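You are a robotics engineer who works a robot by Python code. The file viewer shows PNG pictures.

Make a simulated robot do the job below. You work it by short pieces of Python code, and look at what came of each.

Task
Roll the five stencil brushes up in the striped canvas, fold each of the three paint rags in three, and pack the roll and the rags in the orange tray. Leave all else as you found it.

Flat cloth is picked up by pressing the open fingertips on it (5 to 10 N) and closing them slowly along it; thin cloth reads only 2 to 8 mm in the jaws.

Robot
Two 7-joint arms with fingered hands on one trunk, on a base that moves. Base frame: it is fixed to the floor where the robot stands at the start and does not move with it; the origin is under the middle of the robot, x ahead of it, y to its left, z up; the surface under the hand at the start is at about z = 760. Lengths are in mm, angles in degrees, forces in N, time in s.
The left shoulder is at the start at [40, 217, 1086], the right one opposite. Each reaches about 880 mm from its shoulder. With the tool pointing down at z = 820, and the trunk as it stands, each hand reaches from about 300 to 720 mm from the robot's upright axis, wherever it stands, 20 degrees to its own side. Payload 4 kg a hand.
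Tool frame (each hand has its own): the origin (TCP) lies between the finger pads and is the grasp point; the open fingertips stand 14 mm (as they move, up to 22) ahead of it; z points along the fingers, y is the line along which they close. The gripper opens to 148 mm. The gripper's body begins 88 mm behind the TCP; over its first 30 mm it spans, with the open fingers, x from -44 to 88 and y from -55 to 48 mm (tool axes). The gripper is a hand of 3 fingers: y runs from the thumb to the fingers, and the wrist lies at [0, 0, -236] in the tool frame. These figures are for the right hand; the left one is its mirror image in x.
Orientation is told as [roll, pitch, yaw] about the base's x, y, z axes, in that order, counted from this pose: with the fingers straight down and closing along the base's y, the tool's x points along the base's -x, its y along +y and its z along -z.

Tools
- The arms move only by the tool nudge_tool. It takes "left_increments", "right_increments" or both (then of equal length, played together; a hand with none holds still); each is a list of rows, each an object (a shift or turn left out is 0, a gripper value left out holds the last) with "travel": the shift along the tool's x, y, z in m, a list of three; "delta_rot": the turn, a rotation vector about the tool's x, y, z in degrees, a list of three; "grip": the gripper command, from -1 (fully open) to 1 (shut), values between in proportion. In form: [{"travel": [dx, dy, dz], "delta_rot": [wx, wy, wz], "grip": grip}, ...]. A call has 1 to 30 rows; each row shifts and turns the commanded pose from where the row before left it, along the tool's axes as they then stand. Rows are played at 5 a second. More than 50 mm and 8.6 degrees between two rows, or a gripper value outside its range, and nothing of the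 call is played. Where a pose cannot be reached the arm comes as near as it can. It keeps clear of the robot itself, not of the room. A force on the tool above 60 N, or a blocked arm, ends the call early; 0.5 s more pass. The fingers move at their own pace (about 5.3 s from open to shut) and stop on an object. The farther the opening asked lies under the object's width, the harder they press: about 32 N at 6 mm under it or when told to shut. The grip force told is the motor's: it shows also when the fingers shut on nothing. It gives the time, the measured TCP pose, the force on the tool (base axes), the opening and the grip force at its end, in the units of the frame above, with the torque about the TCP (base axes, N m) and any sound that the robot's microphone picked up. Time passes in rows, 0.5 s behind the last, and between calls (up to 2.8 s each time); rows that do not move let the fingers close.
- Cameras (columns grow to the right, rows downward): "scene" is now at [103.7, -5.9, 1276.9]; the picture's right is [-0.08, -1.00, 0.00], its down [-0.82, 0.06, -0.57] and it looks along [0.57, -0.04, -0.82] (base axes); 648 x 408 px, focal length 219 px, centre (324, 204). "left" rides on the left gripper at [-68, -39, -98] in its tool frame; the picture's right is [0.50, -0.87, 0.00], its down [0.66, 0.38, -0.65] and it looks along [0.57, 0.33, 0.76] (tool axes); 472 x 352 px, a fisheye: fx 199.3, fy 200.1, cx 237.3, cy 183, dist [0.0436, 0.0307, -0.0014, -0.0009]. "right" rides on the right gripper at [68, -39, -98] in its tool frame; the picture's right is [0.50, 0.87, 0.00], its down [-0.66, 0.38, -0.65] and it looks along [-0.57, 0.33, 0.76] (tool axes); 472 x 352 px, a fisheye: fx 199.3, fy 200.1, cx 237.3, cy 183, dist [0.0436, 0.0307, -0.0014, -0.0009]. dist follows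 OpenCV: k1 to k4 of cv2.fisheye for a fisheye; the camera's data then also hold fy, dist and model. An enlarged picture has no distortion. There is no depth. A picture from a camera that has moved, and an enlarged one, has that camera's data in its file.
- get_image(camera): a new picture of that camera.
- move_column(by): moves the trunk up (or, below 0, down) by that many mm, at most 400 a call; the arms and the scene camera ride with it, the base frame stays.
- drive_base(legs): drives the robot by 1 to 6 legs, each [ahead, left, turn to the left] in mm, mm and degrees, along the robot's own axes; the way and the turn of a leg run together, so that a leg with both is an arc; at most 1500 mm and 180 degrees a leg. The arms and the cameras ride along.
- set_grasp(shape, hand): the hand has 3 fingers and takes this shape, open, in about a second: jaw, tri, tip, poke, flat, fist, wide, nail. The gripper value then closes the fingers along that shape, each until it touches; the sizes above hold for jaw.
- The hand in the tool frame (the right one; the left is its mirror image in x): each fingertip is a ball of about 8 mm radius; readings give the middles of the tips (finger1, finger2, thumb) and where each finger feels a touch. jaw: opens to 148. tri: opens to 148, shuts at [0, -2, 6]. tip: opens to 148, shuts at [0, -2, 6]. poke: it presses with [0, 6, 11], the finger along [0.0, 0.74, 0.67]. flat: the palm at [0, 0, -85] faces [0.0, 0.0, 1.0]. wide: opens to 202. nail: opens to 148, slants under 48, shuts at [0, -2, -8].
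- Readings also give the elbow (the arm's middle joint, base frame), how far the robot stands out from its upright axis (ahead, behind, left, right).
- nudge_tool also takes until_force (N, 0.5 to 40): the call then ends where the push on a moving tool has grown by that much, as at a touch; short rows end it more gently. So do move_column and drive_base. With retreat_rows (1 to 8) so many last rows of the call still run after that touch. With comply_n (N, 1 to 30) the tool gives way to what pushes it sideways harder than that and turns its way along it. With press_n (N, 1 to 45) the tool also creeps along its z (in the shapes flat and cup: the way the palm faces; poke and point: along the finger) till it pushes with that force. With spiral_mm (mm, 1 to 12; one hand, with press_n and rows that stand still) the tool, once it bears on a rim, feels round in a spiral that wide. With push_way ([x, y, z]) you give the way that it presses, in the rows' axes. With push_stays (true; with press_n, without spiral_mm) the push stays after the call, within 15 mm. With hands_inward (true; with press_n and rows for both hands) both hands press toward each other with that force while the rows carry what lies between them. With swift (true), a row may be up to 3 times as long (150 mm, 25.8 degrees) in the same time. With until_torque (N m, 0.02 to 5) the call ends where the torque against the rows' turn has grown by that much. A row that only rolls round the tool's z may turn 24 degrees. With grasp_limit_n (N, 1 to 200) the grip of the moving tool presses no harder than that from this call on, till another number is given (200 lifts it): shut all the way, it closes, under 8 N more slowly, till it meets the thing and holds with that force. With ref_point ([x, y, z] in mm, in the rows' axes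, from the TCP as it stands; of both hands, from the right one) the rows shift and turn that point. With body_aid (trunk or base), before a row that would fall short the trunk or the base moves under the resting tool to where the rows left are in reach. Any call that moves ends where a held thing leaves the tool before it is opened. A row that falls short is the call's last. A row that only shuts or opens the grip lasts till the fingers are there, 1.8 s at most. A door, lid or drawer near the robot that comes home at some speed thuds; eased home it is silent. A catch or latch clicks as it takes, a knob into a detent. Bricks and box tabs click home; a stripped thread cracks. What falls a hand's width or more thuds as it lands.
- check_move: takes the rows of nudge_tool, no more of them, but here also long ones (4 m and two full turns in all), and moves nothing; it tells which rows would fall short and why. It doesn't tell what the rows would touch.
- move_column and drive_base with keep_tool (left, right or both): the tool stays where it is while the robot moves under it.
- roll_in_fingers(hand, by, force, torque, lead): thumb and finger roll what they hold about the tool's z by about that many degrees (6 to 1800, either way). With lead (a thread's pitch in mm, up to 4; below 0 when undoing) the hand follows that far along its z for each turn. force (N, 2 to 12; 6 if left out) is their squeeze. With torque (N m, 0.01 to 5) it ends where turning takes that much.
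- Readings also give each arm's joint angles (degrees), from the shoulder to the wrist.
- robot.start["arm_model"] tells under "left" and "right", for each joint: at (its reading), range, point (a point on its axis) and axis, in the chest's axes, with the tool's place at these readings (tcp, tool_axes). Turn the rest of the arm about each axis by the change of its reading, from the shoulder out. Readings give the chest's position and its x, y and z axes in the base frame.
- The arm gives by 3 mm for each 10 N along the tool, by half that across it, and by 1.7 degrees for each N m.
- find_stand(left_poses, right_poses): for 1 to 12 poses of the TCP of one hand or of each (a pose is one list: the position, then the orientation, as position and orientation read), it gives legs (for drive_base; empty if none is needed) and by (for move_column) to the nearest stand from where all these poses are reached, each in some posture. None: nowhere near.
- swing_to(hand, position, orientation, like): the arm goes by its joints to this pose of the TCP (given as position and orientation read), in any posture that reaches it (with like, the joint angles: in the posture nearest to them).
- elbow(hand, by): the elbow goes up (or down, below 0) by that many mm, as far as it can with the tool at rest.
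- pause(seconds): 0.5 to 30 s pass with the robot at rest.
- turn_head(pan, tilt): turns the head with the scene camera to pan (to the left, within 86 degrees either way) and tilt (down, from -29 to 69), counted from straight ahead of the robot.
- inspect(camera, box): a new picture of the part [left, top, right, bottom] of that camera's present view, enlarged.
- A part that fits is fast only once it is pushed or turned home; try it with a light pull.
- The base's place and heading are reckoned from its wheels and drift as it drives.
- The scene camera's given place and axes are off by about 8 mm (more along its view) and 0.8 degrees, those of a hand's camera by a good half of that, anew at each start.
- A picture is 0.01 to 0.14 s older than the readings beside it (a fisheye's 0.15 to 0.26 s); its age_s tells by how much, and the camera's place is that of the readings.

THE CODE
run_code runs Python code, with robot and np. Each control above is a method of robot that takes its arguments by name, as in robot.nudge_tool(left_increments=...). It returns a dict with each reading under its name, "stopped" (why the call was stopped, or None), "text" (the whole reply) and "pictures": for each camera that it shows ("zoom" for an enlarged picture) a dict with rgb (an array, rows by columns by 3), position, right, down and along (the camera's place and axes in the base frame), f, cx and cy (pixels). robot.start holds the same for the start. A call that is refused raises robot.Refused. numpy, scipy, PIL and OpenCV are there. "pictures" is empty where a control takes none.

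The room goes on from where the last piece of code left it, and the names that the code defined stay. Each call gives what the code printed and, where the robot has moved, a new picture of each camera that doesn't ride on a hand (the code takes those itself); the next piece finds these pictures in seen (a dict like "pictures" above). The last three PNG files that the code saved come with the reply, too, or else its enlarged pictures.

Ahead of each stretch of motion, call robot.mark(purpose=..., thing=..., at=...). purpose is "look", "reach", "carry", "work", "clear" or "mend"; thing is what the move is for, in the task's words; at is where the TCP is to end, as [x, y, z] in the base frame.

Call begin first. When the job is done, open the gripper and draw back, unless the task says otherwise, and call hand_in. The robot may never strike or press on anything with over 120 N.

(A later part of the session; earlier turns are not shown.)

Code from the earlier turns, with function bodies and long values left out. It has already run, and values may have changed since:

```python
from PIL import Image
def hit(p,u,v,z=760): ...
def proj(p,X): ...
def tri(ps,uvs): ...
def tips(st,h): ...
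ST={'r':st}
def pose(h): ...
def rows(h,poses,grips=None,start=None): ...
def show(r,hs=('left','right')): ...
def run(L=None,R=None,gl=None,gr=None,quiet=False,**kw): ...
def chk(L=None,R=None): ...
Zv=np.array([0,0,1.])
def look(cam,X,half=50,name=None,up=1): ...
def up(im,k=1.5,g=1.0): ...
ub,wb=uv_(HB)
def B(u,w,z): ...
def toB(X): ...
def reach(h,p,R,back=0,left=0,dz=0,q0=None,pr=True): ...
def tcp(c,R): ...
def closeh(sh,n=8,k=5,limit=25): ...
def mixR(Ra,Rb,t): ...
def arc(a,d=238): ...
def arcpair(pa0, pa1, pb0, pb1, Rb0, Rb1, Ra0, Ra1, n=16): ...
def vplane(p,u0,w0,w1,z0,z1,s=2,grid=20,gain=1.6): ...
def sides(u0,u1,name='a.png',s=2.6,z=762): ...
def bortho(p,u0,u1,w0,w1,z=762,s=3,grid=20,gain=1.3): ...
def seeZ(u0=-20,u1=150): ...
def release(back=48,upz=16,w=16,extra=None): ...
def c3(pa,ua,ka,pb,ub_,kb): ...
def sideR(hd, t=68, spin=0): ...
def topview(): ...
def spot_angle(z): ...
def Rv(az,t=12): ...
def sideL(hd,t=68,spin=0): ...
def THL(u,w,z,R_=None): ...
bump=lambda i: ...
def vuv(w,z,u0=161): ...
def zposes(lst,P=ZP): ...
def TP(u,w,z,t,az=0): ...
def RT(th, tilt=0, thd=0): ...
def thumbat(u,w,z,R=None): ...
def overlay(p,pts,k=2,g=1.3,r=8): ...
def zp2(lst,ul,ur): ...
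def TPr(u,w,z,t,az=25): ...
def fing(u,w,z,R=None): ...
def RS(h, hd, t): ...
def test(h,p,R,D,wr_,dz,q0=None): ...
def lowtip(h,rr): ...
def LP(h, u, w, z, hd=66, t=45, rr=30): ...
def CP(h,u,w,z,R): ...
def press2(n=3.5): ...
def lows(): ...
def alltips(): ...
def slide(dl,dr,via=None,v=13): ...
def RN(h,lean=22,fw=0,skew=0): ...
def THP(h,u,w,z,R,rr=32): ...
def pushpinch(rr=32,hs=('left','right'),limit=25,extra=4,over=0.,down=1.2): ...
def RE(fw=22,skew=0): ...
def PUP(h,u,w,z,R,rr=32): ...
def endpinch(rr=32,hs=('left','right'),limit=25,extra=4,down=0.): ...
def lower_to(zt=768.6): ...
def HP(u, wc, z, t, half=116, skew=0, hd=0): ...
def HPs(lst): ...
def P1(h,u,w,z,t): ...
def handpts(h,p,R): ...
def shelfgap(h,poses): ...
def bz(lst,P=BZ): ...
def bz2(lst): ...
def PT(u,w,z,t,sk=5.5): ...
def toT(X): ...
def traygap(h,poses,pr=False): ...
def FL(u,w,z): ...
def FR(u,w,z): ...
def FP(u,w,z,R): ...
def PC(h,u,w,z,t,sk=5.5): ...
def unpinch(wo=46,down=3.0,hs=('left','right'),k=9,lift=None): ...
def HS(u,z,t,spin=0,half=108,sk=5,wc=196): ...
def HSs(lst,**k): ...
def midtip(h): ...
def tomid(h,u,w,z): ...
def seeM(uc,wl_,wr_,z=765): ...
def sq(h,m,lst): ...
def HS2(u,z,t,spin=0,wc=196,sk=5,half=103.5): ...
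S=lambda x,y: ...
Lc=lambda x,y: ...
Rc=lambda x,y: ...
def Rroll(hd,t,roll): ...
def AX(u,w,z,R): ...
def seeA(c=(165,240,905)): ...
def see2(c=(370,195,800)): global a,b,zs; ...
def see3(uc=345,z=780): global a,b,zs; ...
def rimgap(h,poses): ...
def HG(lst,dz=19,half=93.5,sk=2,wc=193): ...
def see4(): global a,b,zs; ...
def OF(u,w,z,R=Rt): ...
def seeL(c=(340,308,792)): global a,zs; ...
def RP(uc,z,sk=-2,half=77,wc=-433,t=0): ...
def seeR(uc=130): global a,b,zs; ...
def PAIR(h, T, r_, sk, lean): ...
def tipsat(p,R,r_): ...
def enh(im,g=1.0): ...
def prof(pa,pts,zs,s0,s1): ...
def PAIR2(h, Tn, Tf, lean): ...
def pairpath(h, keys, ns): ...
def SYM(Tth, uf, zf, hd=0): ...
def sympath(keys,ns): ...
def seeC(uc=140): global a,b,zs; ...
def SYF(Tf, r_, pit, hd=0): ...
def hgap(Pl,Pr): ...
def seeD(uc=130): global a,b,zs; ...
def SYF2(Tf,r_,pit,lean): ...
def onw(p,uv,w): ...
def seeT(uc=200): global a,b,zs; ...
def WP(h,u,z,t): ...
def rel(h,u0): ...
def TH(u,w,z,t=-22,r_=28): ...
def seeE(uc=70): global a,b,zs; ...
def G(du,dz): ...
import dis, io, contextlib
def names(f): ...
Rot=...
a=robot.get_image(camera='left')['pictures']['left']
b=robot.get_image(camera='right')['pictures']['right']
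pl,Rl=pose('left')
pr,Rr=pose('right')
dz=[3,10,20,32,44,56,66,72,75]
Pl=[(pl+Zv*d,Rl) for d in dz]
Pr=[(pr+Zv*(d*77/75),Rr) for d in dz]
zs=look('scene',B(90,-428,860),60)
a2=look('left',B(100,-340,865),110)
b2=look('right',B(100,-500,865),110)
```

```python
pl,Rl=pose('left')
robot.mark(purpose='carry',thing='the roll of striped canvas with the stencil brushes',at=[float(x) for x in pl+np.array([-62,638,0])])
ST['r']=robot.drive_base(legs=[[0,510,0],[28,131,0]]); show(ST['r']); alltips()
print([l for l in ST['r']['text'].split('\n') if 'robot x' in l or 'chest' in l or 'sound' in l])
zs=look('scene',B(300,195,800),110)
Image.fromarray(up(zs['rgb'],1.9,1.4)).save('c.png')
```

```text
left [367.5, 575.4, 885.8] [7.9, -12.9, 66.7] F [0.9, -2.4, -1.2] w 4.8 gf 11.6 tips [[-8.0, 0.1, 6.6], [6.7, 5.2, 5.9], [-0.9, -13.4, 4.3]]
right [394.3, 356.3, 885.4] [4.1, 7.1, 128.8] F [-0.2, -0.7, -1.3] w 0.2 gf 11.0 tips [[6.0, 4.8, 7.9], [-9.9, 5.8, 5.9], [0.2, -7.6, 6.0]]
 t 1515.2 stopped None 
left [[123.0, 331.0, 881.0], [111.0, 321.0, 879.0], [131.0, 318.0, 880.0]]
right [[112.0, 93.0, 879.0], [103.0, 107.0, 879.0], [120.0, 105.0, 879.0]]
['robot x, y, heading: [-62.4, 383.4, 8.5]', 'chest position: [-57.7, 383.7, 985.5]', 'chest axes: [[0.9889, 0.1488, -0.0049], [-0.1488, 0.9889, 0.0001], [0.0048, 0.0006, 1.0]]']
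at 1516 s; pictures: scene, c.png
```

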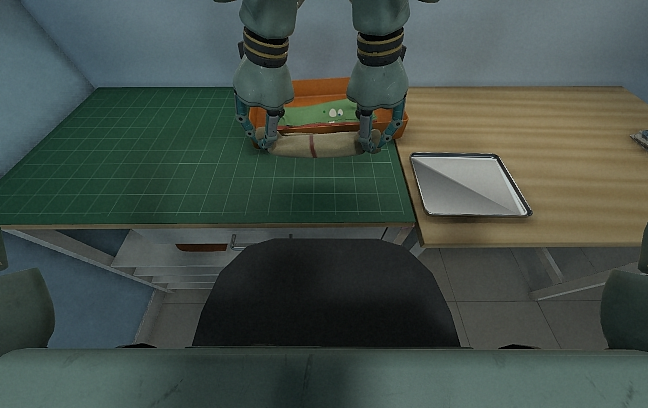

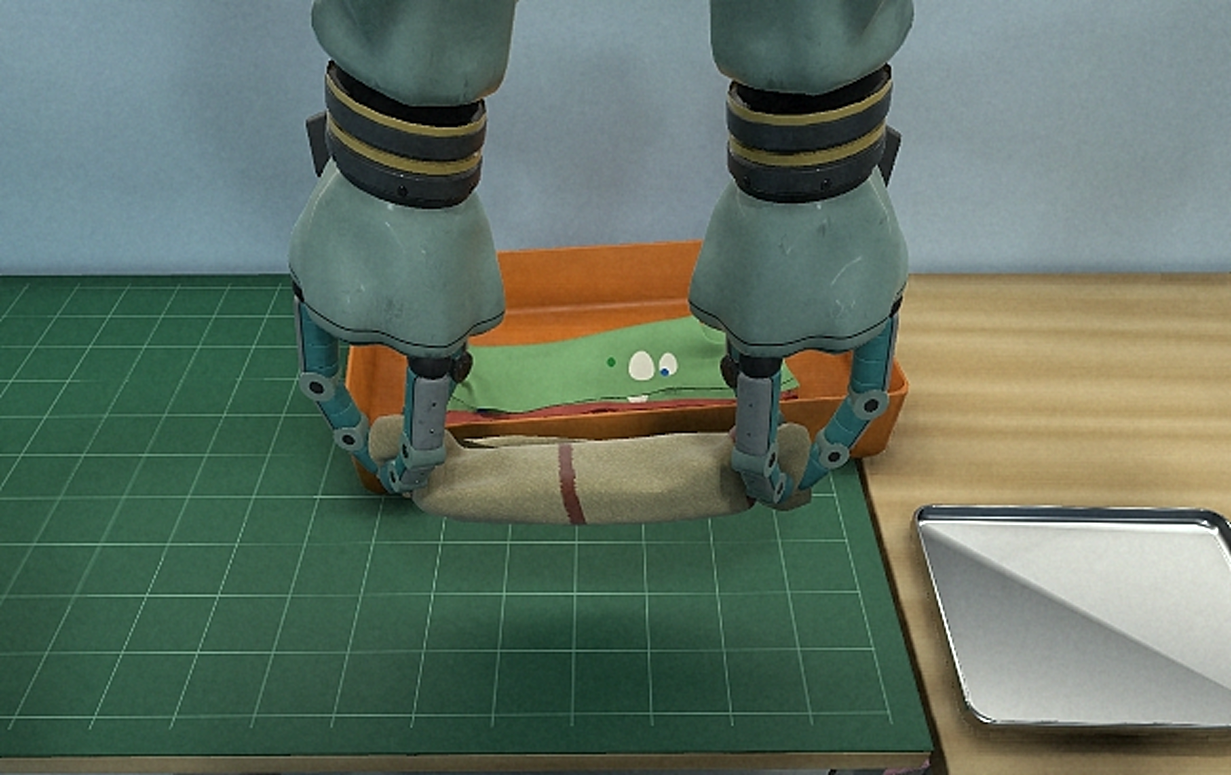

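```python
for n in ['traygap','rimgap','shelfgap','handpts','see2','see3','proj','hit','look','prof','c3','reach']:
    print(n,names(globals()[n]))
zs=look('scene',B(360,195,800),62)
def dr(p,s,g,lines):
    im=Image.fromarray(up(p['rgb'],s,g)); from PIL import ImageDraw
    d=ImageDraw.Draw(im)
    for pts,col in lines:
        q=[np.array(proj(p,X)).ravel()[:2] for X in pts]
        q=[((x+0.5)*s-0.5,(y+0.5)*s-0.5) for x,y in q]
        d.line(q,fill=col,width=1)
    return im
th=np.radians(6.3)
def TR(a,b,z,c=(367,194.5)):
    # a: depth in the tray's axes, b: along its length (left)
    return B(c[0]+a*np.cos(th)-b*np.sin(th), c[1]+a*np.sin(th)+b*np.cos(th), z)
fl=[TR(a,b,763) for a,b in [(-112.5,-201.5),(112.5,-201.5),(112.5,201.5),(-112.5,201.5),(-112.5,-201.5)]]
rim=[TR(a,b,831) for a,b in [(-122,-211),(122,-211),(122,211),(-122,211),(-122,-211)]]
dr(zs,2.2,1.4,[(fl,'yellow'),(rim,'cyan')]).save('c.png')
z2=look('scene',B(0,100,760),90)
dr(z2,2.0,1.4,[([B(0,w,759.6) for w in (-100,400)],'yellow')]).save('b.png')
```

```text
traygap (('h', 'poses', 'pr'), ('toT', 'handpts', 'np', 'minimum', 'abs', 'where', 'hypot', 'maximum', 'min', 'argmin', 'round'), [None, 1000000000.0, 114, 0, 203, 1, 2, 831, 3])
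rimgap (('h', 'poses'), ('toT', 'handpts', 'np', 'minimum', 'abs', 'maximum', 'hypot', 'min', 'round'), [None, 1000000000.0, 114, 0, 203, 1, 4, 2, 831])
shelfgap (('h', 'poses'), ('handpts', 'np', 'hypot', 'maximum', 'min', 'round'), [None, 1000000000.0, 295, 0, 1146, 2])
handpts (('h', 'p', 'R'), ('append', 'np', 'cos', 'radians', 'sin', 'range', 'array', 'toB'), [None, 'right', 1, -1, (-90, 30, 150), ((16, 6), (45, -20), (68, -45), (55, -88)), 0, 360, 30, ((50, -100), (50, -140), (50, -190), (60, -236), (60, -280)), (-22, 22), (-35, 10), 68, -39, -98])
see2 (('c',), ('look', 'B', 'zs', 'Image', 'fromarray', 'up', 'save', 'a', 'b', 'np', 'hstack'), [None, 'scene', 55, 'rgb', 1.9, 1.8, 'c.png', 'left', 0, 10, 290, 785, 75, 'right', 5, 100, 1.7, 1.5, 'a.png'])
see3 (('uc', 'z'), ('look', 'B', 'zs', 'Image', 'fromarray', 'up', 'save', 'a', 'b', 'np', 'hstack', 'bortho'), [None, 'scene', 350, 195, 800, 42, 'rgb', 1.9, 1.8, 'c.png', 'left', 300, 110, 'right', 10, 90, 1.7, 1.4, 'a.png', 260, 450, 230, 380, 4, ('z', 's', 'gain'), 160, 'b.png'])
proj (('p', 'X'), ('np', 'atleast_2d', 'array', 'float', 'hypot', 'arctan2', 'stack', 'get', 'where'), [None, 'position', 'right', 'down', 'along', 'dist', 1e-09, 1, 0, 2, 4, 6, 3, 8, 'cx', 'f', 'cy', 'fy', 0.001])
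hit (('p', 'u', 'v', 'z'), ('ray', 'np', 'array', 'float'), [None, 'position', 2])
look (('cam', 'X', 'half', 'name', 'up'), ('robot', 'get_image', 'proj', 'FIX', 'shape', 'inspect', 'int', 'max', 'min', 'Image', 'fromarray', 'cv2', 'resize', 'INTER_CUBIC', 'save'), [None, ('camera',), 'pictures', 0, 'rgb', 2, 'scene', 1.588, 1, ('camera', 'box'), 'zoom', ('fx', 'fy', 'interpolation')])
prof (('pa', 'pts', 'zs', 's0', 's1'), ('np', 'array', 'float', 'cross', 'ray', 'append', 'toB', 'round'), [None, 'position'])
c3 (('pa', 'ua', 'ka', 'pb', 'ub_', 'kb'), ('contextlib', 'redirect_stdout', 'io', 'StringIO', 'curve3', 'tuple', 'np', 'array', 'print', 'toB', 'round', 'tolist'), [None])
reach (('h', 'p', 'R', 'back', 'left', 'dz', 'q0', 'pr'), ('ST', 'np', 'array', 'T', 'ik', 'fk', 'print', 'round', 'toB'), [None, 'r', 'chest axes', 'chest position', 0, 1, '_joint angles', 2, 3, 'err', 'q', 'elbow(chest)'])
at 1516 s; pictures: c.png, b.png
```

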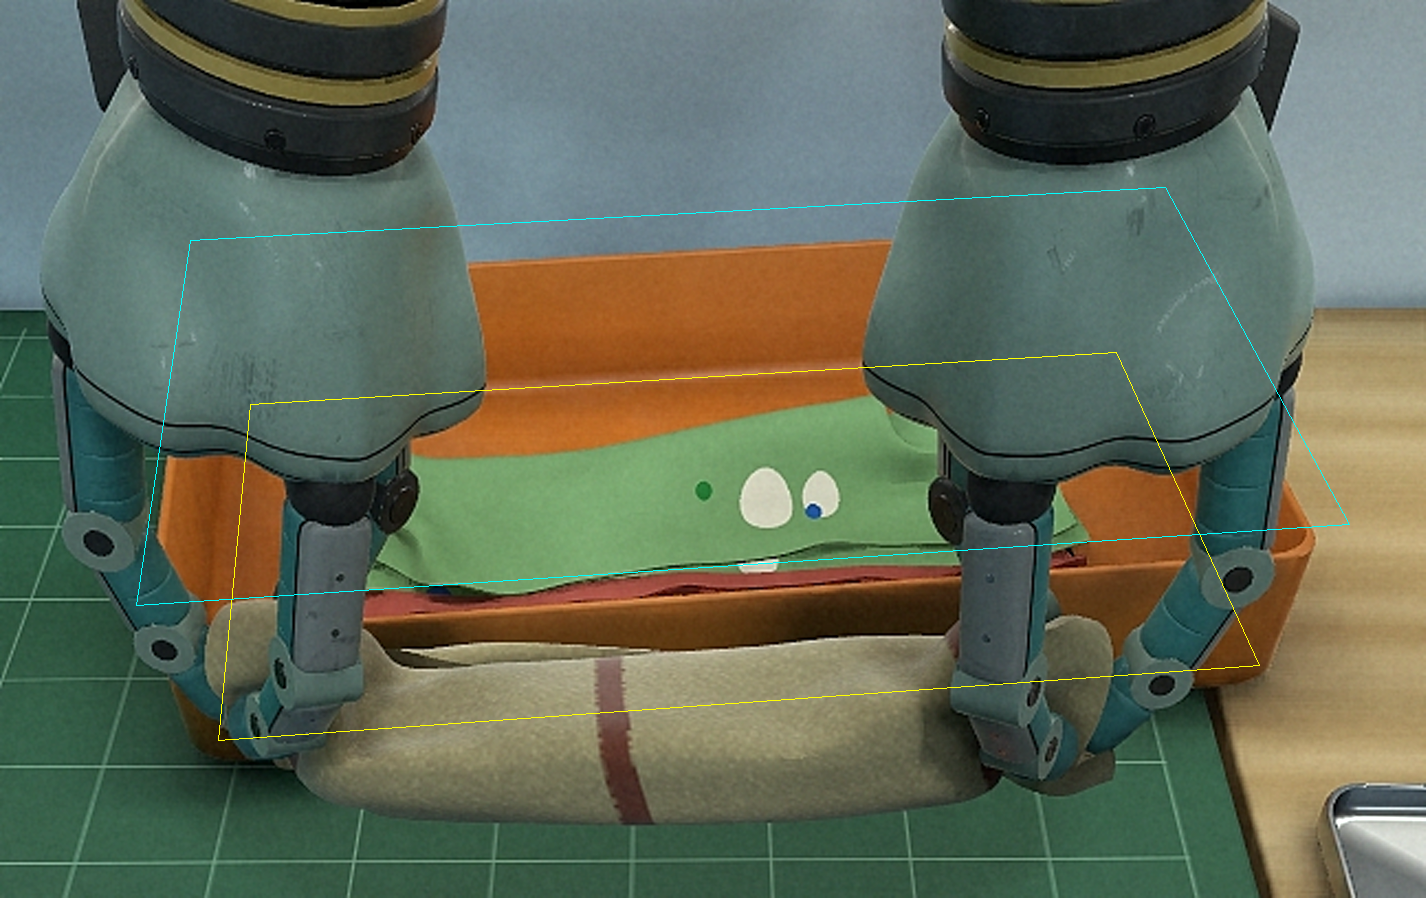

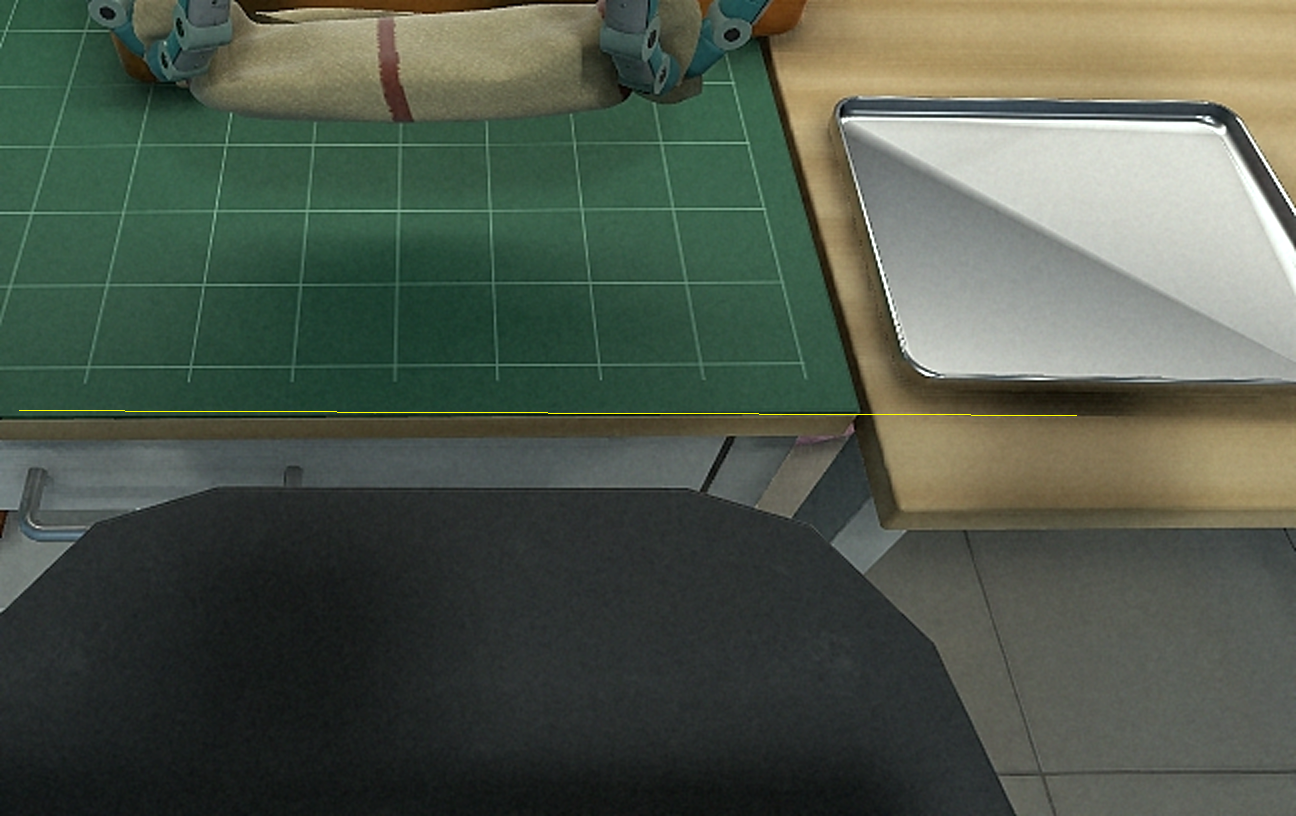

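```python
def px(u,v,s=2.2): return ((u+0.5)/s-0.5,(v+0.5)/s-0.5)
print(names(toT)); print(toT(toB(TR(10,20,800))[None]) if True else 0)
for nm,pt in [('far rim',(480,263)),('far rim',(880,240)),('near rim',(400,617)),('near rim',(900,579)),('near rim',(1200,558)),('right rim',(1300,505)),('left rim',(163,500))]:
    print(nm,[ (z,toT(toB(hit(zs,*px(*pt),z))[None])[0][:2].round(0).tolist()) for z in (815,822,828,831)])
for nm,pt in [('foot',(500,386)),('foot',(850,366))]:
    print(nm,toT(toB(hit(zs,*px(*pt),764))[None])[0].round(0))
for pt in [(420,457),(520,457),(620,446),(720,420),(800,404),(880,396)]:
    print('rag far edge',[toT(toB(hit(zs,*px(*pt),z))[None])[0].round(0).tolist() for z in (775,785)])
```

```text
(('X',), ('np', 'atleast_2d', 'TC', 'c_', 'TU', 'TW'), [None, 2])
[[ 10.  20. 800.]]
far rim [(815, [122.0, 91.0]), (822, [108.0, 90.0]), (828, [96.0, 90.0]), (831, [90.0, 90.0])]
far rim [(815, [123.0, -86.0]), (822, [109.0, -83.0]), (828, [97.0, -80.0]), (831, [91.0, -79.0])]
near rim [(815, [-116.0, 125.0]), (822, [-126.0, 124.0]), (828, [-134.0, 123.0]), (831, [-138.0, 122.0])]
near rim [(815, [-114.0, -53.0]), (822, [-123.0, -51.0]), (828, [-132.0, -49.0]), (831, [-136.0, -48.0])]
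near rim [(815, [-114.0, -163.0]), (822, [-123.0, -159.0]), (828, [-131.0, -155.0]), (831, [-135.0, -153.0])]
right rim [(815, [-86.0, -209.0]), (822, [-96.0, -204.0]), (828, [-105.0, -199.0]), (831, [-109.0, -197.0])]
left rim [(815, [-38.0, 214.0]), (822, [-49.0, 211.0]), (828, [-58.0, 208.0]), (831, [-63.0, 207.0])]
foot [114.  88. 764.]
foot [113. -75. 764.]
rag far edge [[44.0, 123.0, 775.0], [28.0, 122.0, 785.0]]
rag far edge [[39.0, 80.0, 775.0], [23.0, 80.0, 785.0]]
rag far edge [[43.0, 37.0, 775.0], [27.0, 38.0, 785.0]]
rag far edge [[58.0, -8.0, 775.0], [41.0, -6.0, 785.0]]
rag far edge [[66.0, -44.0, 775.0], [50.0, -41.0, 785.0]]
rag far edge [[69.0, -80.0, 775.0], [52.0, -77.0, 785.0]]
at 1516 s; pictures: none, as the robot has not moved
```

```python
H0={}
for h in ('left','right'):
    p,R=pose(h); T=np.array(ST['r'][h+'_fingertips']); c=(T[1]+T[2])/2
    H0[h]=(p+R@c,R,c)
M0=(H0['left'][0]+H0['right'][0])/2; D0=(H0['left'][0]-H0['right'][0])/2
print(toB(M0),D0@ub,D0@wb,D0[2])
def RV(axis,deg): return Rot.from_rotvec(np.radians(deg)*np.array(axis,float)).as_matrix()
def HP(h,M,tilt,yaw,half=None):
    s=1 if h=='left' else -1
    Rz=RV(Zv,yaw); d=Rz@D0
    if half is not None: d=d/np.linalg.norm(d)*half
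    axis=Rz@D0/np.linalg.norm(D0)
    R=RV(axis,-tilt)@Rz@H0[h][1]
    return (M+s*d-R@H0[h][2],R)
from scipy.interpolate import PchipInterpolator
def hpath(keys,n,ease=True):
    K=np.array(keys,float)
    d=np.r_[0,np.cumsum(np.maximum(np.linalg.norm(np.diff(K[:,:3],axis=0),axis=1),2.5*np.abs(np.diff(K[:,3]))))]
    f=PchipInterpolator(d,K,axis=0)
    t=np.arange(1,n+1)/n
    if ease:
        v=np.minimum(1,np.minimum((np.arange(n)+0.7)/4,(n-np.arange(n)-0.3)/5)); t=np.cumsum(v)/v.sum()
    Q=f(t*d[-1])
    return [HP('left',B(*q[:3]),q[3],q[4]) for q in Q],[HP('right',B(*q[:3]),q[3],q[4]) for q in Q],Q
m=toB(M0)
e=toB(TR(72,8,0))
keys=[(m[0],m[1],m[2],0,0),(195,209,892,16,3),(285,205,893,29,6),(375,207,872,31,8.5),(e[0],e[1],828,29,8.7)]
Pl,Pr,Q=hpath(keys,26)
print(e, Q[::3].round(0))
for h,P in (('left',Pl),('right',Pr)):
    print(h,'shelf',shelfgap(h,P),'rim',rimgap(h,P),'tray',traygap(h,P))
print('hgap',hgap(Pl,Pr))
chk(Pl,Pr)
e2=toB(TR(79,8,0))
for tl in (22,26,29):
    Pl2=[HP('left',B(e2[0],e2[1],776),tl,8.7)]; Pr2=[HP('right',B(e2[0],e2[1],776),tl,8.7)]
    print(tl,[ (shelfgap(h,P),rimgap(h,P),traygap(h,P)) for h,P in (('left',Pl2),('right',Pr2))])
    chk(Pl2,Pr2)
```

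```text
[116.14304997 212.58468866 879.26329341] 4.496356006217776 106.90889889168172 0.41587930065509227
[437.6873143  210.35255804   0.        ] [[119. 212. 880.   1.   0.]
 [150. 211. 887.   7.   1.]
 [196. 209. 892.  16.   3.]
 [242. 206. 893.  24.   5.]
 [288. 205. 893.  29.   6.]
 [335. 206. 885.  31.   8.]
 [378. 207. 871.  31.   9.]
 [417. 209. 847.  30.   9.]
 [436. 210. 830.  29.   9.]]
left shelf 12 rim 31 tray 31
right shelf 4 rim 29 tray 29
hgap [15, 15, 15, 15, 15, 15, 15, 15, 15, 15, 15, 15, 15, 15, 15, 15, 15, 15, 15, 15, 15, 15, 15, 15, 15, 15]
every row is in reach
left fingertips at the last pose, as now bent (base frame): [[670.0, 626.0, 830.0], [664.0, 614.0, 823.0], [680.0, 616.0, 833.0]]
right fingertips at the last pose, as now bent (base frame): [[730.0, 395.0, 829.0], [720.0, 406.0, 824.0], [734.0, 409.0, 833.0]]
22 [(87, 5, 5), (83, 7, 7)]
left hand would fall short: row 1 (row 1: the arm is stretched; short by 29.0 mm and 2.0 degrees; no clear posture reaches the last pose from here; it does with the base 100.0 mm ahead and 0.0 to the left; it does with the tool turned by [-4.0, -27.0, -12.0] degrees about the base axes; with body_aid the robot looks for a place from which the rows are in reach)
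right hand would fall short: row 1 (row 1: the arm is stretched; short by 39.0 mm and 2.0 degrees; no clear posture reaches the last pose from here; it does with the base 100.0 mm ahead and 0.0 to the left; it does with the tool turned by [19.0, -21.0, 10.0] degrees about the base axes; with body_aid the robot looks for a place from which the rows are in reach)
left fingertips at the last pose, as now bent (base frame): [[677.0, 628.0, 779.0], [670.0, 615.0, 773.0], [688.0, 617.0, 780.0]]
right fingertips at the last pose, as now bent (base frame): [[737.0, 397.0, 777.0], [726.0, 408.0, 773.0], [741.0, 411.0, 780.0]]
26 [(91, 7, 7), (88, 10, 10)]
left hand would fall short: row 1 (row 1: the arm is stretched; short by 10.0 mm and 1.0 degrees; no clear posture reaches the last pose from here; it does with the base 100.0 mm ahead and 0.0 to the left; it does with the tool turned by [-2.0, -14.0, -6.0] degrees about the base axes; with body_aid the robot looks for a place from which the rows are in reach)
right hand would fall short: row 1 (row 1: the arm is stretched; short by 16.0 mm and 1.0 degrees; no clear posture reaches the last pose from here; it does with the base 100.0 mm ahead and 0.0 to the left; it does with the tool turned by [19.0, -21.0, 10.0] degrees about the base axes; with body_aid the robot looks for a place from which the rows are in reach)
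left fingertips at the last pose, as now bent (base frame): [[677.0, 628.0, 779.0], [670.0, 615.0, 772.0], [688.0, 617.0, 781.0]]
right fingertips at the last pose, as now bent (base frame): [[737.0, 397.0, 777.0], [726.0, 408.0, 772.0], [741.0, 411.0, 780.0]]
29 [(96, 10, 10), (93, 12, 12)]
every row is in reach
left fingertips at the last pose, as now bent (base frame): [[677.0, 628.0, 779.0], [671.0, 615.0, 771.0], [687.0, 617.0, 781.0]]
right fingertips at the last pose, as now bent (base frame): [[737.0, 397.0, 777.0], [726.0, 408.0, 772.0], [741.0, 411.0, 781.0]]
at 1516 s; pictures: scene
```

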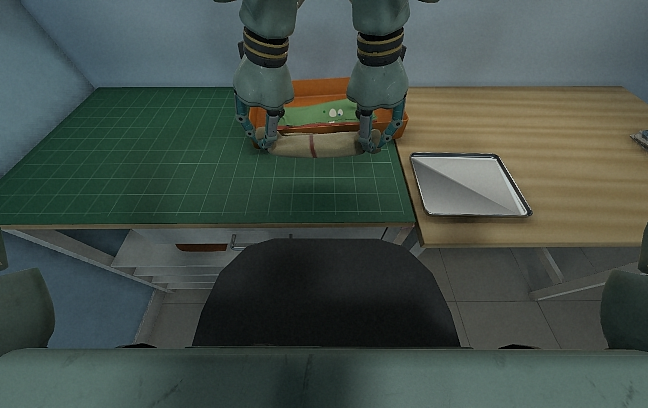

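```python
keys=[(m[0],m[1],m[2],0,0),(190,209,888,20,3),(280,205,888,35,6),(370,207,866,37,8.5),(e[0],e[1],826,34,8.7)]
Pl,Pr,Q=hpath(keys,28)
for h,P in (('left',Pl),('right',Pr)):
    print(h,'shelf',shelfgap(h,P),[shelfgap(h,[p]) for p in P[::2]],'rim',rimgap(h,P),'tray',traygap(h,P))
chk(Pl,Pr)
for tl in (31,33,35):
    Pl2=[HP('left',B(e2[0],e2[1],776),tl,8.7)]; Pr2=[HP('right',B(e2[0],e2[1],776),tl,8.7)]
    print(tl,[ (shelfgap(h,P),rimgap(h,P),traygap(h,P)) for h,P in (('left',Pl2),('right',Pr2))])
    for h,P in (('left',Pl2),('right',Pr2)):
        hp=handpts(h,*P[0]); T=toT(hp); o=np.argsort(hp[:,2])[:7]; print(h,T[o].round(0).tolist())
```

```text
left shelf 38 [117, 124, 120, 110, 102, 96, 89, 85, 74, 62, 43, 39, 48, 54] rim 31 tray 31
right shelf 31 [123, 128, 119, 106, 96, 89, 83, 84, 66, 54, 36, 34, 45, 51] rim 29 tray 29
every row is in reach
left fingertips at the last pose, as now bent (base frame): [[670.0, 626.0, 829.0], [664.0, 614.0, 821.0], [680.0, 615.0, 832.0]]
right fingertips at the last pose, as now bent (base frame): [[730.0, 395.0, 828.0], [720.0, 406.0, 822.0], [734.0, 409.0, 831.0]]
31 [(99, 12, 12), (96, 13, 13)]
left [[66.0, 111.0, 767.0], [34.0, 90.0, 773.0], [74.0, 135.0, 779.0], [7.0, 72.0, 781.0], [90.0, 112.0, 781.0], [57.0, 156.0, 807.0], [101.0, 92.0, 812.0]]
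right [[69.0, -96.0, 769.0], [34.0, -79.0, 776.0], [80.0, -119.0, 779.0], [92.0, -95.0, 783.0], [5.0, -65.0, 785.0], [65.0, -144.0, 806.0], [101.0, -76.0, 816.0]]
33 [(103, 14, 14), (100, 14, 14)]
left [[67.0, 111.0, 766.0], [34.0, 90.0, 771.0], [7.0, 72.0, 778.0], [74.0, 135.0, 779.0], [90.0, 112.0, 781.0], [56.0, 156.0, 806.0], [100.0, 92.0, 813.0]]
right [[69.0, -96.0, 768.0], [34.0, -79.0, 774.0], [80.0, -119.0, 779.0], [5.0, -65.0, 782.0], [92.0, -95.0, 784.0], [64.0, -144.0, 805.0], [100.0, -76.0, 817.0]]
35 [(107, 15, 15), (104, 16, 16)]
left [[67.0, 111.0, 766.0], [35.0, 90.0, 769.0], [7.0, 72.0, 776.0], [74.0, 135.0, 779.0], [90.0, 112.0, 782.0], [55.0, 156.0, 805.0], [99.0, 92.0, 814.0]]
right [[69.0, -96.0, 768.0], [34.0, -79.0, 773.0], [79.0, -119.0, 779.0], [4.0, -65.0, 780.0], [92.0, -95.0, 784.0], [63.0, -144.0, 805.0], [98.0, -76.0, 817.0]]
at 1516 s; pictures: scene
```

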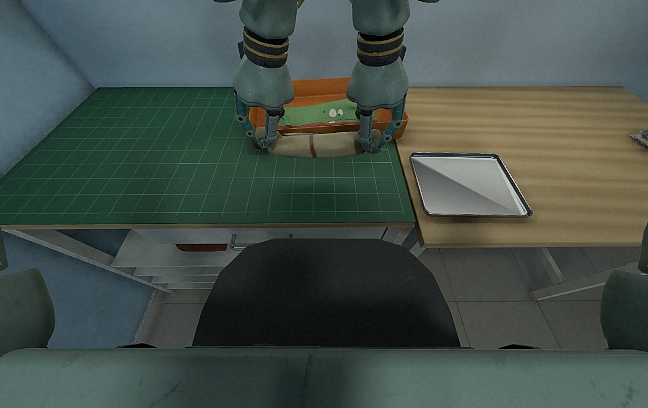

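```python
UL={'left':11,'right':4}
def HP(h,M,tilt,yaw,ul=0.0,half=None):
    s=1 if h=='left' else -1
    Rz=RV(Zv,yaw); d=Rz@D0
    if half is not None: d=d/np.linalg.norm(d)*half
    axis=Rz@D0/np.linalg.norm(D0); fw=np.cross(axis,Zv)
    R=RV(axis,-tilt)@RV(fw,-s*UL[h]*ul)@Rz@H0[h][1]
    return (M+s*d-R@H0[h][2],R)
for ul in (0,1):
  for tl in (27,29,31):
    P={h:[HP(h,B(e2[0],e2[1],786),tl,8.7,ul)] for h in ('left','right')}
    print(ul,tl,[ (shelfgap(h,P[h]),rimgap(h,P[h])) for h in P], hgap(P['left'],P['right']))
    for h in P:
        hp=handpts(h,*P[h][0]); T=toT(hp); o=np.argsort(hp[:,2])[:7]; print('  ',h,T[o].round(0).tolist(), 'wrist',toT(toB(P[h][0][0]+P[h][0][1]@[0,0,-236])).round(0))
    r=robot.check_move(left_increments=rows('left',P['left']),right_increments=rows('right',P['right'])); print('  ',[l[:90] for l in r['text'].split('\n') if 'reach' in l or 'short' in l])
```

```text
0 27 [(83, 10), (80, 10)] [15]
   left [[66.0, 111.0, 778.0], [34.0, 90.0, 786.0], [75.0, 135.0, 789.0], [90.0, 112.0, 790.0], [7.0, 72.0, 796.0], [59.0, 156.0, 818.0], [104.0, 92.0, 821.0]] wrist [[-27.  57. 995.]]
   right [[68.0, -96.0, 780.0], [34.0, -79.0, 789.0], [80.0, -119.0, 789.0], [93.0, -95.0, 792.0], [6.0, -65.0, 800.0], [67.0, -144.0, 816.0], [104.0, -76.0, 824.0]] wrist [[ -30.  -69. 1000.]]
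   ['left hand would fall short: row 1 (row 1: the arm is stretched; short by 5.0 mm and 0.0 de', 'right hand would fall short: row 1 (row 1: the arm is stretched; short by 12.0 mm and 1.0 ']
0 29 [(86, 12), (83, 12)] [15]
   left [[66.0, 111.0, 777.0], [34.0, 90.0, 784.0], [75.0, 135.0, 789.0], [90.0, 112.0, 791.0], [7.0, 72.0, 793.0], [58.0, 156.0, 817.0], [102.0, 92.0, 822.0]] wrist [[-34.  57. 991.]]
   right [[68.0, -96.0, 779.0], [34.0, -79.0, 787.0], [80.0, -119.0, 789.0], [93.0, -95.0, 793.0], [5.0, -65.0, 797.0], [66.0, -144.0, 816.0], [102.0, -76.0, 825.0]] wrist [[-37. -69. 996.]]
   ['every row is in reach']
0 31 [(89, 13), (86, 13)] [15]
   left [[66.0, 111.0, 777.0], [34.0, 90.0, 783.0], [74.0, 135.0, 789.0], [7.0, 72.0, 791.0], [90.0, 112.0, 791.0], [57.0, 156.0, 817.0], [101.0, 92.0, 822.0]] wrist [[-41.  57. 987.]]
   right [[69.0, -96.0, 779.0], [34.0, -79.0, 786.0], [80.0, -119.0, 789.0], [92.0, -95.0, 793.0], [5.0, -65.0, 795.0], [65.0, -144.0, 816.0], [101.0, -76.0, 826.0]] wrist [[-44. -69. 992.]]
   ['every row is in reach']
1 27 [(79, 12), (79, 11)] [63]
   left [[65.0, 111.0, 778.0], [76.0, 136.0, 786.0], [32.0, 94.0, 790.0], [90.0, 112.0, 791.0], [4.0, 81.0, 803.0], [63.0, 163.0, 810.0], [102.0, 96.0, 824.0]] wrist [[ -30.  102. 1001.]]
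   right [[68.0, -96.0, 780.0], [81.0, -120.0, 788.0], [34.0, -81.0, 790.0], [93.0, -95.0, 792.0], [5.0, -69.0, 802.0], [69.0, -146.0, 814.0], [103.0, -78.0, 826.0]] wrist [[ -31.  -86. 1001.]]
   ['right hand would fall short: row 1 (row 1: the arm is stretched; short by 7.0 mm and 0.0 d']
1 29 [(81, 13), (81, 12)] [63]
   left [[66.0, 111.0, 778.0], [76.0, 136.0, 786.0], [32.0, 94.0, 788.0], [90.0, 112.0, 791.0], [3.0, 81.0, 800.0], [62.0, 163.0, 810.0], [101.0, 96.0, 825.0]] wrist [[-37. 102. 997.]]
   right [[68.0, -96.0, 779.0], [80.0, -120.0, 788.0], [34.0, -81.0, 788.0], [93.0, -95.0, 793.0], [4.0, -68.0, 799.0], [68.0, -146.0, 813.0], [102.0, -78.0, 826.0]] wrist [[-38. -86. 997.]]
   ['every row is in reach']
1 31 [(85, 15), (85, 14)] [63]
   left [[66.0, 111.0, 777.0], [76.0, 136.0, 786.0], [32.0, 94.0, 786.0], [90.0, 112.0, 791.0], [3.0, 81.0, 797.0], [62.0, 163.0, 809.0], [99.0, 96.0, 826.0]] wrist [[-44. 103. 993.]]
   right [[69.0, -96.0, 779.0], [34.0, -81.0, 787.0], [80.0, -120.0, 788.0], [92.0, -95.0, 793.0], [4.0, -68.0, 797.0], [67.0, -146.0, 813.0], [100.0, -78.0, 827.0]] wrist [[-45. -86. 993.]]
   ['every row is in reach']
at 1516 s; pictures: scene
```

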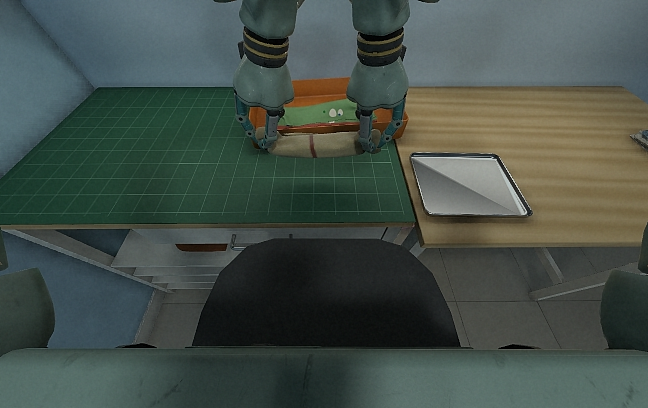

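```python
def hpath(keys,n,ease=True):
    K=np.array(keys,float)
    d=np.r_[0,np.cumsum(np.maximum(np.linalg.norm(np.diff(K[:,:3],axis=0),axis=1),2.5*np.abs(np.diff(K[:,3]))))]
    f=PchipInterpolator(d,K,axis=0)
    t=np.arange(1,n+1)/n
    if ease:
        v=np.minimum(1,np.minimum((np.arange(n)+0.7)/4,(n-np.arange(n)-0.3)/5)); t=np.cumsum(v)/v.sum()
    Q=f(t*d[-1])
    return [HP('left',B(*q[:3]),*q[3:]) for q in Q],[HP('right',B(*q[:3]),*q[3:]) for q in Q],Q
e=toB(TR(73,8,0))
keys=[(m[0],m[1],m[2],0,0,0),(190,209,888,20,3,0.3),(280,205,888,35,6,0.6),(370,207,866,37,8.5,0.9),(e[0],e[1],828,33,8.7,1)]
Pl,Pr,Q=hpath(keys,30)
for h,P in (('left',Pl),('right',Pr)):
    print(h,'shelf',shelfgap(h,P),'rim',rimgap(h,P))
r=robot.check_move(left_increments=rows('left',Pl),right_increments=rows('right',Pr)); print(r['text'][:200])
assert 'every row is in reach' in r['text'] and min(shelfgap('left',Pl),shelfgap('right',Pr))>22
robot.mark(purpose='carry',thing='the roll, into the orange tray',at=[float(x) for x in Pl[-1][0]])
run(Pl,Pr); alltips()
def seeT(z=800,half=45):
    global zs,a,b
    zs=look('scene',TR(40,5,z),half); Image.fromarray(up(zs['rgb'],1.9,1.7)).save('c.png')
    a=look('left',TR(80,90,z),110); b=look('right',TR(80,-70,z),110)
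    Image.fromarray(np.hstack([up(a['rgb'],1.7,1.4),up(b['rgb'],1.7,1.4)])).save('a.png')
seeT()
```

```text
left shelf 33 rim 31
right shelf 28 rim 28
every row is in reach
left fingertips at the last pose, as now bent (base frame): [[672.0, 627.0, 829.0], [665.0, 614.0, 823.0], [681.0, 615.0, 834.0]]
right fingertips at the last pose, as now bent (
left [667.6, 618.0, 832.0] [-27.9, -18.1, 82.0] F [-1.1, -2.0, -2.0] w 4.8 gf 11.0 tips [[-8.0, 0.1, 6.6], [6.7, 5.2, 5.9], [-0.9, -13.4, 4.3]]
right [727.0, 403.3, 834.8] [-27.7, 20.4, 130.7] F [0.2, -1.5, 1.5] w 0.2 gf 10.8 tips [[6.0, 4.8, 7.9], [-9.9, 5.8, 5.9], [0.2, -7.6, 6.0]]
 t 1522.7 stopped None {"left joints allow a turn about the tool's z of": [180.0, -180.0], "right joints allow a turn about the tool's z of": [190.0, -150.0]}
left [[427.0, 329.0, 829.0], [419.0, 318.0, 823.0], [435.0, 317.0, 835.0]]
right [[454.0, 92.0, 828.0], [444.0, 104.0, 824.0], [458.0, 105.0, 833.0]]
at 1523 s; pictures: scene, c.png, a.png
```

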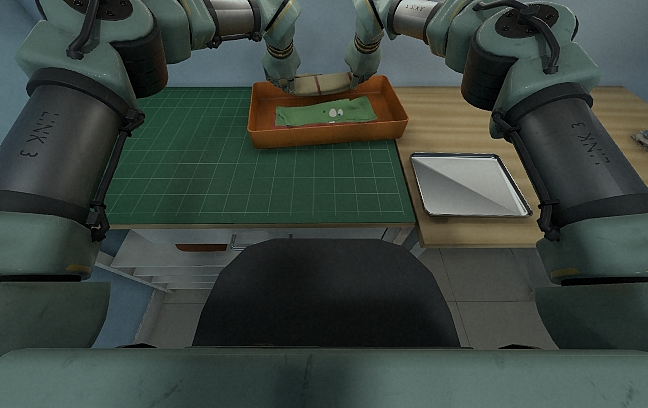

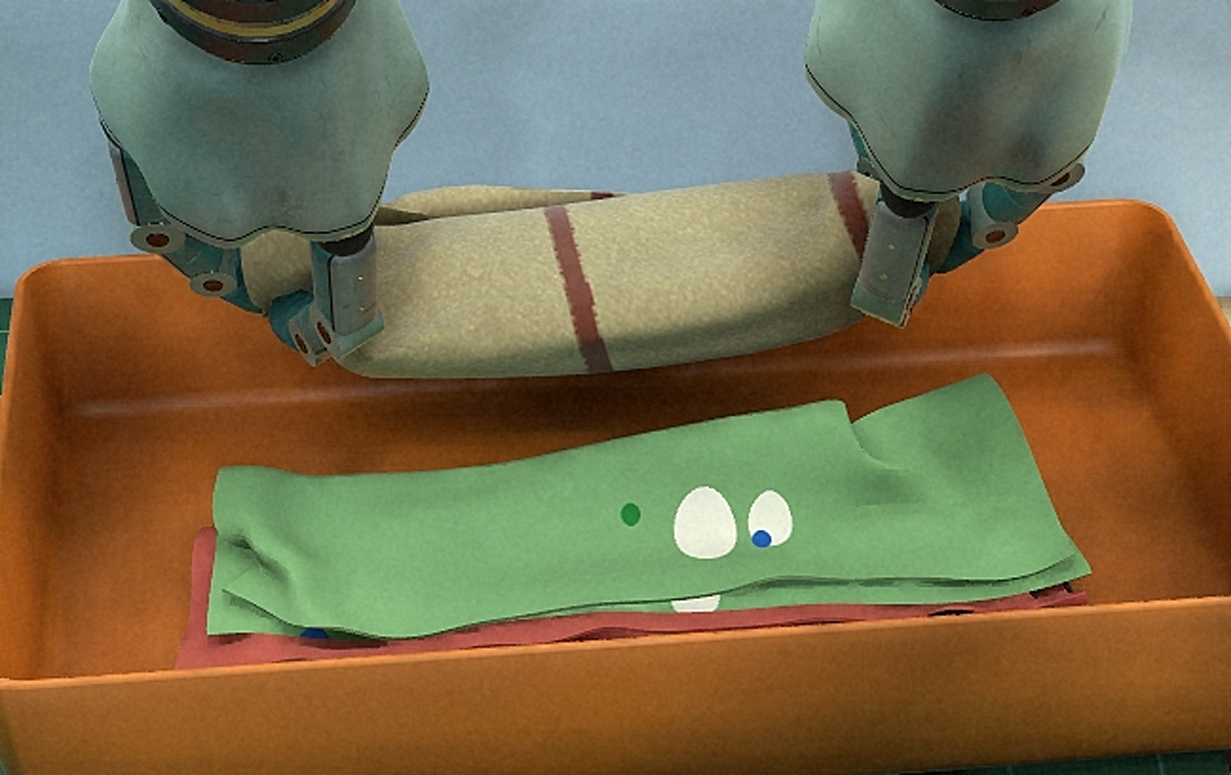

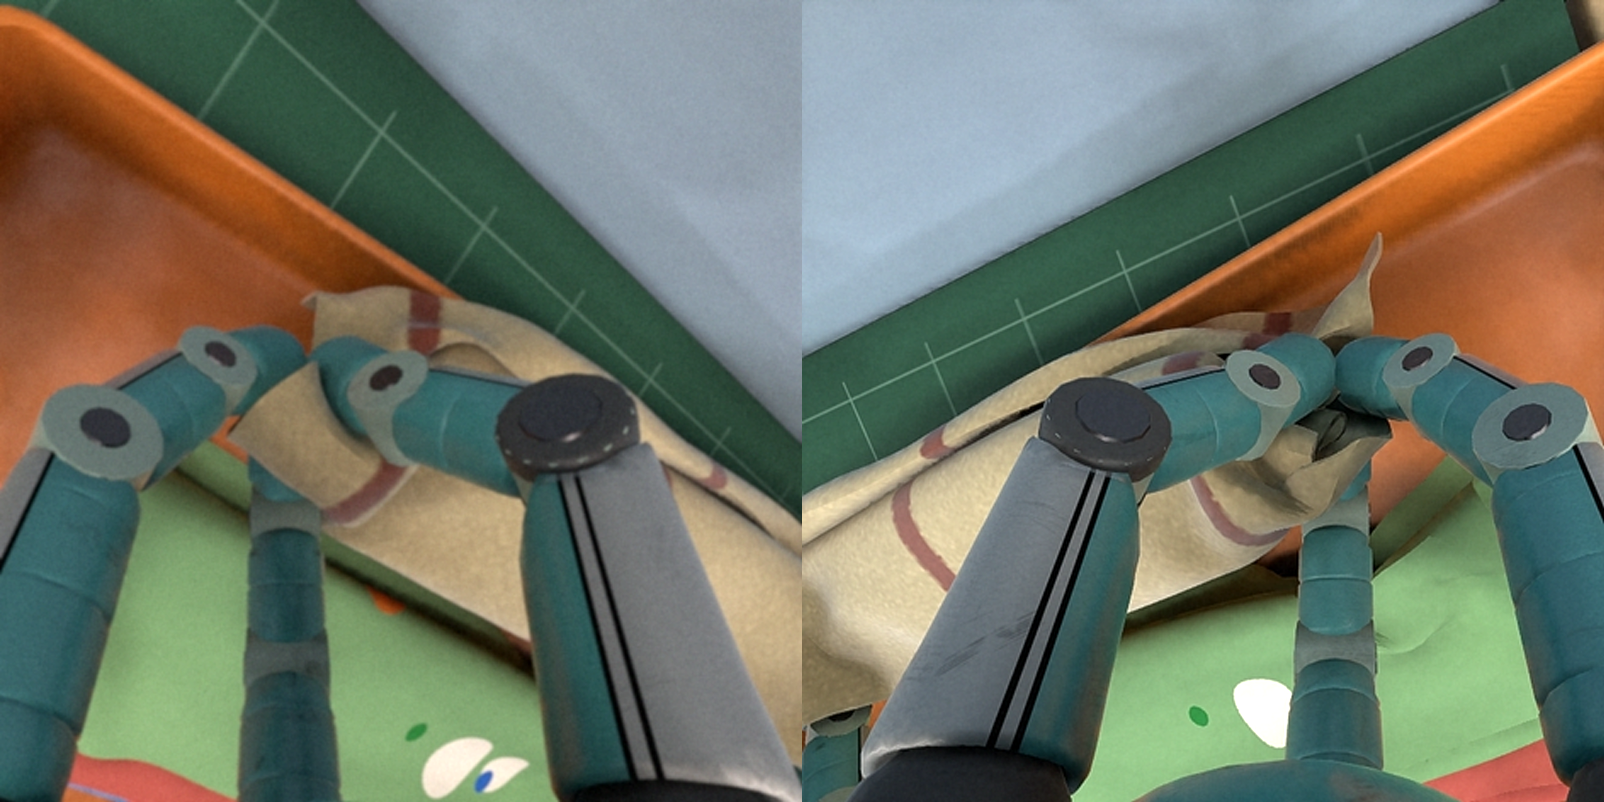

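```python
def sc(u,v,s): return ((u+0.5)/s-0.5,(v+0.5)/s-0.5)
def tt(ps,uvs):
    with contextlib.redirect_stdout(io.StringIO()) as f:
        X=tri(ps,uvs)
    X=np.array(X[0] if isinstance(X,tuple) else X,float)
    return toT(toB(X))[0].round(1), f.getvalue().strip()[-80:]
print('crest mid',tt([a,b,zs],[sc(714,478,1.7),sc(933-802,444,1.7),sc(603,196,1.9)]))
print('crest mid',tt([a,b],[sc(714,478,1.7),sc(933-802,444,1.7)]))
print('green dot',tt([a,b,zs],[sc(417,732,1.7),sc(1198-802,716,1.7),sc(630,514,1.9)]))
for nm,p in (('left',a),('right',b)): print(nm,toT(toB(p['position'])).round(0))
def Th(p,u,v,z,s=1.7): return toT(toB(hit(p,*sc(u,v,s),z)))[0].round(0).tolist()
for z in (812,818,824):
    print('rim outer',z,Th(a,100,52,z),Th(a,440,283,z),Th(b,1120-802,327,z),Th(b,1590-802,50,z))
print('foot',Th(a,60,125,764),Th(a,270,290,764),Th(b,1400-802,255,764),Th(b,1560-802,165,764))
for z in (800,815,830):
    print('roll far edge',z,[Th(a,*q,z) for q in [(400,287),(520,315),(620,385),(720,468)]],[Th(b,q[0]-802,q[1],z) for q in [(830,475),(950,405),(1100,335),(1280,312),(1378,235)]])
for z in (805,815,825):
    print('roll near edge',z,[Th(a,*q,z) for q in [(330,530),(420,590),(520,645)]],[Th(b,q[0]-802,q[1],z) for q in [(1135,610),(1250,560)]],[Th(zs,*q,z,1.9) for q in [(400,378),(600,372),(800,340)]])
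for z in (775,785):
    print('rag far edge',z,[Th(a,*q,z) for q in [(190,455),(330,570),(520,680)]],[Th(b,q[0]-802,q[1],z) for q in [(1130,645),(1280,595),(1380,575),(1470,500),(1440,470)]])
```

```text
crest mid (array([109.9,   4.1, 833. ]), '')
crest mid (array([110. ,   4.4, 833.2]), '')
green dot (array([ -8.7,   6.2, 785.5]), '')
left [[ 69. 156. 953.]]
right [[  71. -134.  959.]]
rim outer 812 [119.0, 190.0, 812.0] [119.0, 95.0, 812.0] [118.0, -50.0, 812.0] [119.0, -186.0, 812.0]
rim outer 818 [117.0, 189.0, 818.0] [117.0, 97.0, 818.0] [116.0, -54.0, 818.0] [117.0, -184.0, 818.0]
rim outer 824 [115.0, 187.0, 824.0] [115.0, 100.0, 824.0] [114.0, -57.0, 824.0] [115.0, -182.0, 824.0]
foot [112.0, 202.0, 764.0] [103.0, 126.0, 764.0] [108.0, -128.0, 764.0] [109.0, -184.0, 764.0]
roll far edge 800 [[116.0, 99.0, 800.0], [130.0, 61.0, 800.0], [130.0, 17.0, 800.0], [126.0, -38.0, 800.0]] [[128.0, 88.0, 800.0], [128.0, 27.0, 800.0], [123.0, -36.0, 800.0], [103.0, -91.0, 800.0], [109.0, -126.0, 800.0]]
roll far edge 815 [[112.0, 105.0, 815.0], [124.0, 71.0, 815.0], [124.0, 31.0, 815.0], [121.0, -19.0, 815.0]] [[123.0, 67.0, 815.0], [123.0, 12.0, 815.0], [118.0, -45.0, 815.0], [100.0, -95.0, 815.0], [105.0, -127.0, 815.0]]
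roll far edge 830 [[107.0, 110.0, 830.0], [118.0, 80.0, 830.0], [118.0, 44.0, 830.0], [115.0, 0.0, 830.0]] [[117.0, 46.0, 830.0], [117.0, -3.0, 830.0], [113.0, -54.0, 830.0], [97.0, -99.0, 830.0], [102.0, -127.0, 830.0]]
roll near edge 805 [[47.0, 84.0, 805.0], [42.0, 48.0, 805.0], [40.0, 5.0, 805.0]] [[40.0, -6.0, 805.0], [41.0, -51.0, 805.0]] [[49.0, 81.0, 805.0], [45.0, 11.0, 805.0], [58.0, -61.0, 805.0]]
roll near edge 815 [[48.0, 89.0, 815.0], [44.0, 56.0, 815.0], [42.0, 15.0, 815.0]] [[42.0, -14.0, 815.0], [43.0, -56.0, 815.0]] [[32.0, 81.0, 815.0], [28.0, 13.0, 815.0], [40.0, -58.0, 815.0]]
roll near edge 825 [[50.0, 94.0, 825.0], [46.0, 63.0, 825.0], [44.0, 25.0, 825.0]] [[44.0, -23.0, 825.0], [44.0, -62.0, 825.0]] [[14.0, 80.0, 825.0], [11.0, 14.0, 825.0], [23.0, -54.0, 825.0]]
rag far edge 775 [[44.0, 125.0, 775.0], [30.0, 62.0, 775.0], [22.0, -35.0, 775.0]] [[22.0, 28.0, 775.0], [19.0, -39.0, 775.0], [12.0, -77.0, 775.0], [25.0, -116.0, 775.0], [38.0, -111.0, 775.0]]
rag far edge 785 [[45.0, 127.0, 785.0], [32.0, 68.0, 785.0], [24.0, -24.0, 785.0]] [[25.0, 19.0, 785.0], [22.0, -44.0, 785.0], [16.0, -80.0, 785.0], [27.0, -117.0, 785.0], [40.0, -112.0, 785.0]]
at 1523 s; pictures: none, as the robot has not moved
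```

```python
e1=toB(TR(70,8,0)); e3=toB(TR(73,8,0))
keys=[(e[0],e[1],828,33,8.7,1),(e1[0],e1[1],810,31.5,8.7,1),(e3[0],e3[1],787,30,8.7,1)]
Pl,Pr,Q=hpath(keys,10)
r=robot.check_move(left_increments=rows('left',Pl),right_increments=rows('right',Pr)); print(r['text'][:100])
assert 'every row is in reach' in r['text']
robot.mark(purpose='carry',thing='the roll, into the orange tray',at=[float(x) for x in Pl[-1][0]])
run(Pl,Pr); alltips()
for h in ('left','right'): print(h,ST['r'][h+'_wrist_torque'],[toT(toB(t))[0].round(0).tolist() for t in tips(ST['r'],h)])
seeT(780)
```

```text
every row is in reach
left fingertips at the last pose, as now bent (base frame): [[672.0, 626.0, 78
left [667.9, 617.2, 791.4] [-24.7, -16.6, 80.7] F [-1.1, -1.5, -1.7] w 4.8 gf 11.4 tips [[-8.0, 0.1, 6.6], [6.7, 5.2, 5.9], [-0.9, -13.4, 4.3]]
right [726.9, 403.0, 792.6] [-24.2, 19.0, 131.8] F [0.1, -2.1, 1.3] w 0.2 gf 11.3 tips [[6.0, 4.8, 7.9], [-9.9, 5.8, 5.9], [0.2, -7.6, 6.0]]
 t 1525.1 stopped None {"left joints allow a turn about the tool's z of": [170.0, -190.0], "right joints allow a turn about the tool's z of": [200.0, -150.0]}
left [[427.0, 328.0, 788.0], [418.0, 317.0, 782.0], [435.0, 316.0, 793.0]]
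right [[453.0, 92.0, 786.0], [443.0, 104.0, 782.0], [458.0, 104.0, 790.0]]
left [0.29, -0.25, 0.08] [[75.0, 127.0, 788.0], [65.0, 116.0, 782.0], [81.0, 114.0, 793.0]]
right [0.29, 0.22, 0.15] [[74.0, -111.0, 786.0], [66.0, -98.0, 782.0], [80.0, -100.0, 790.0]]
at 1525 s; pictures: scene, c.png, a.png
```

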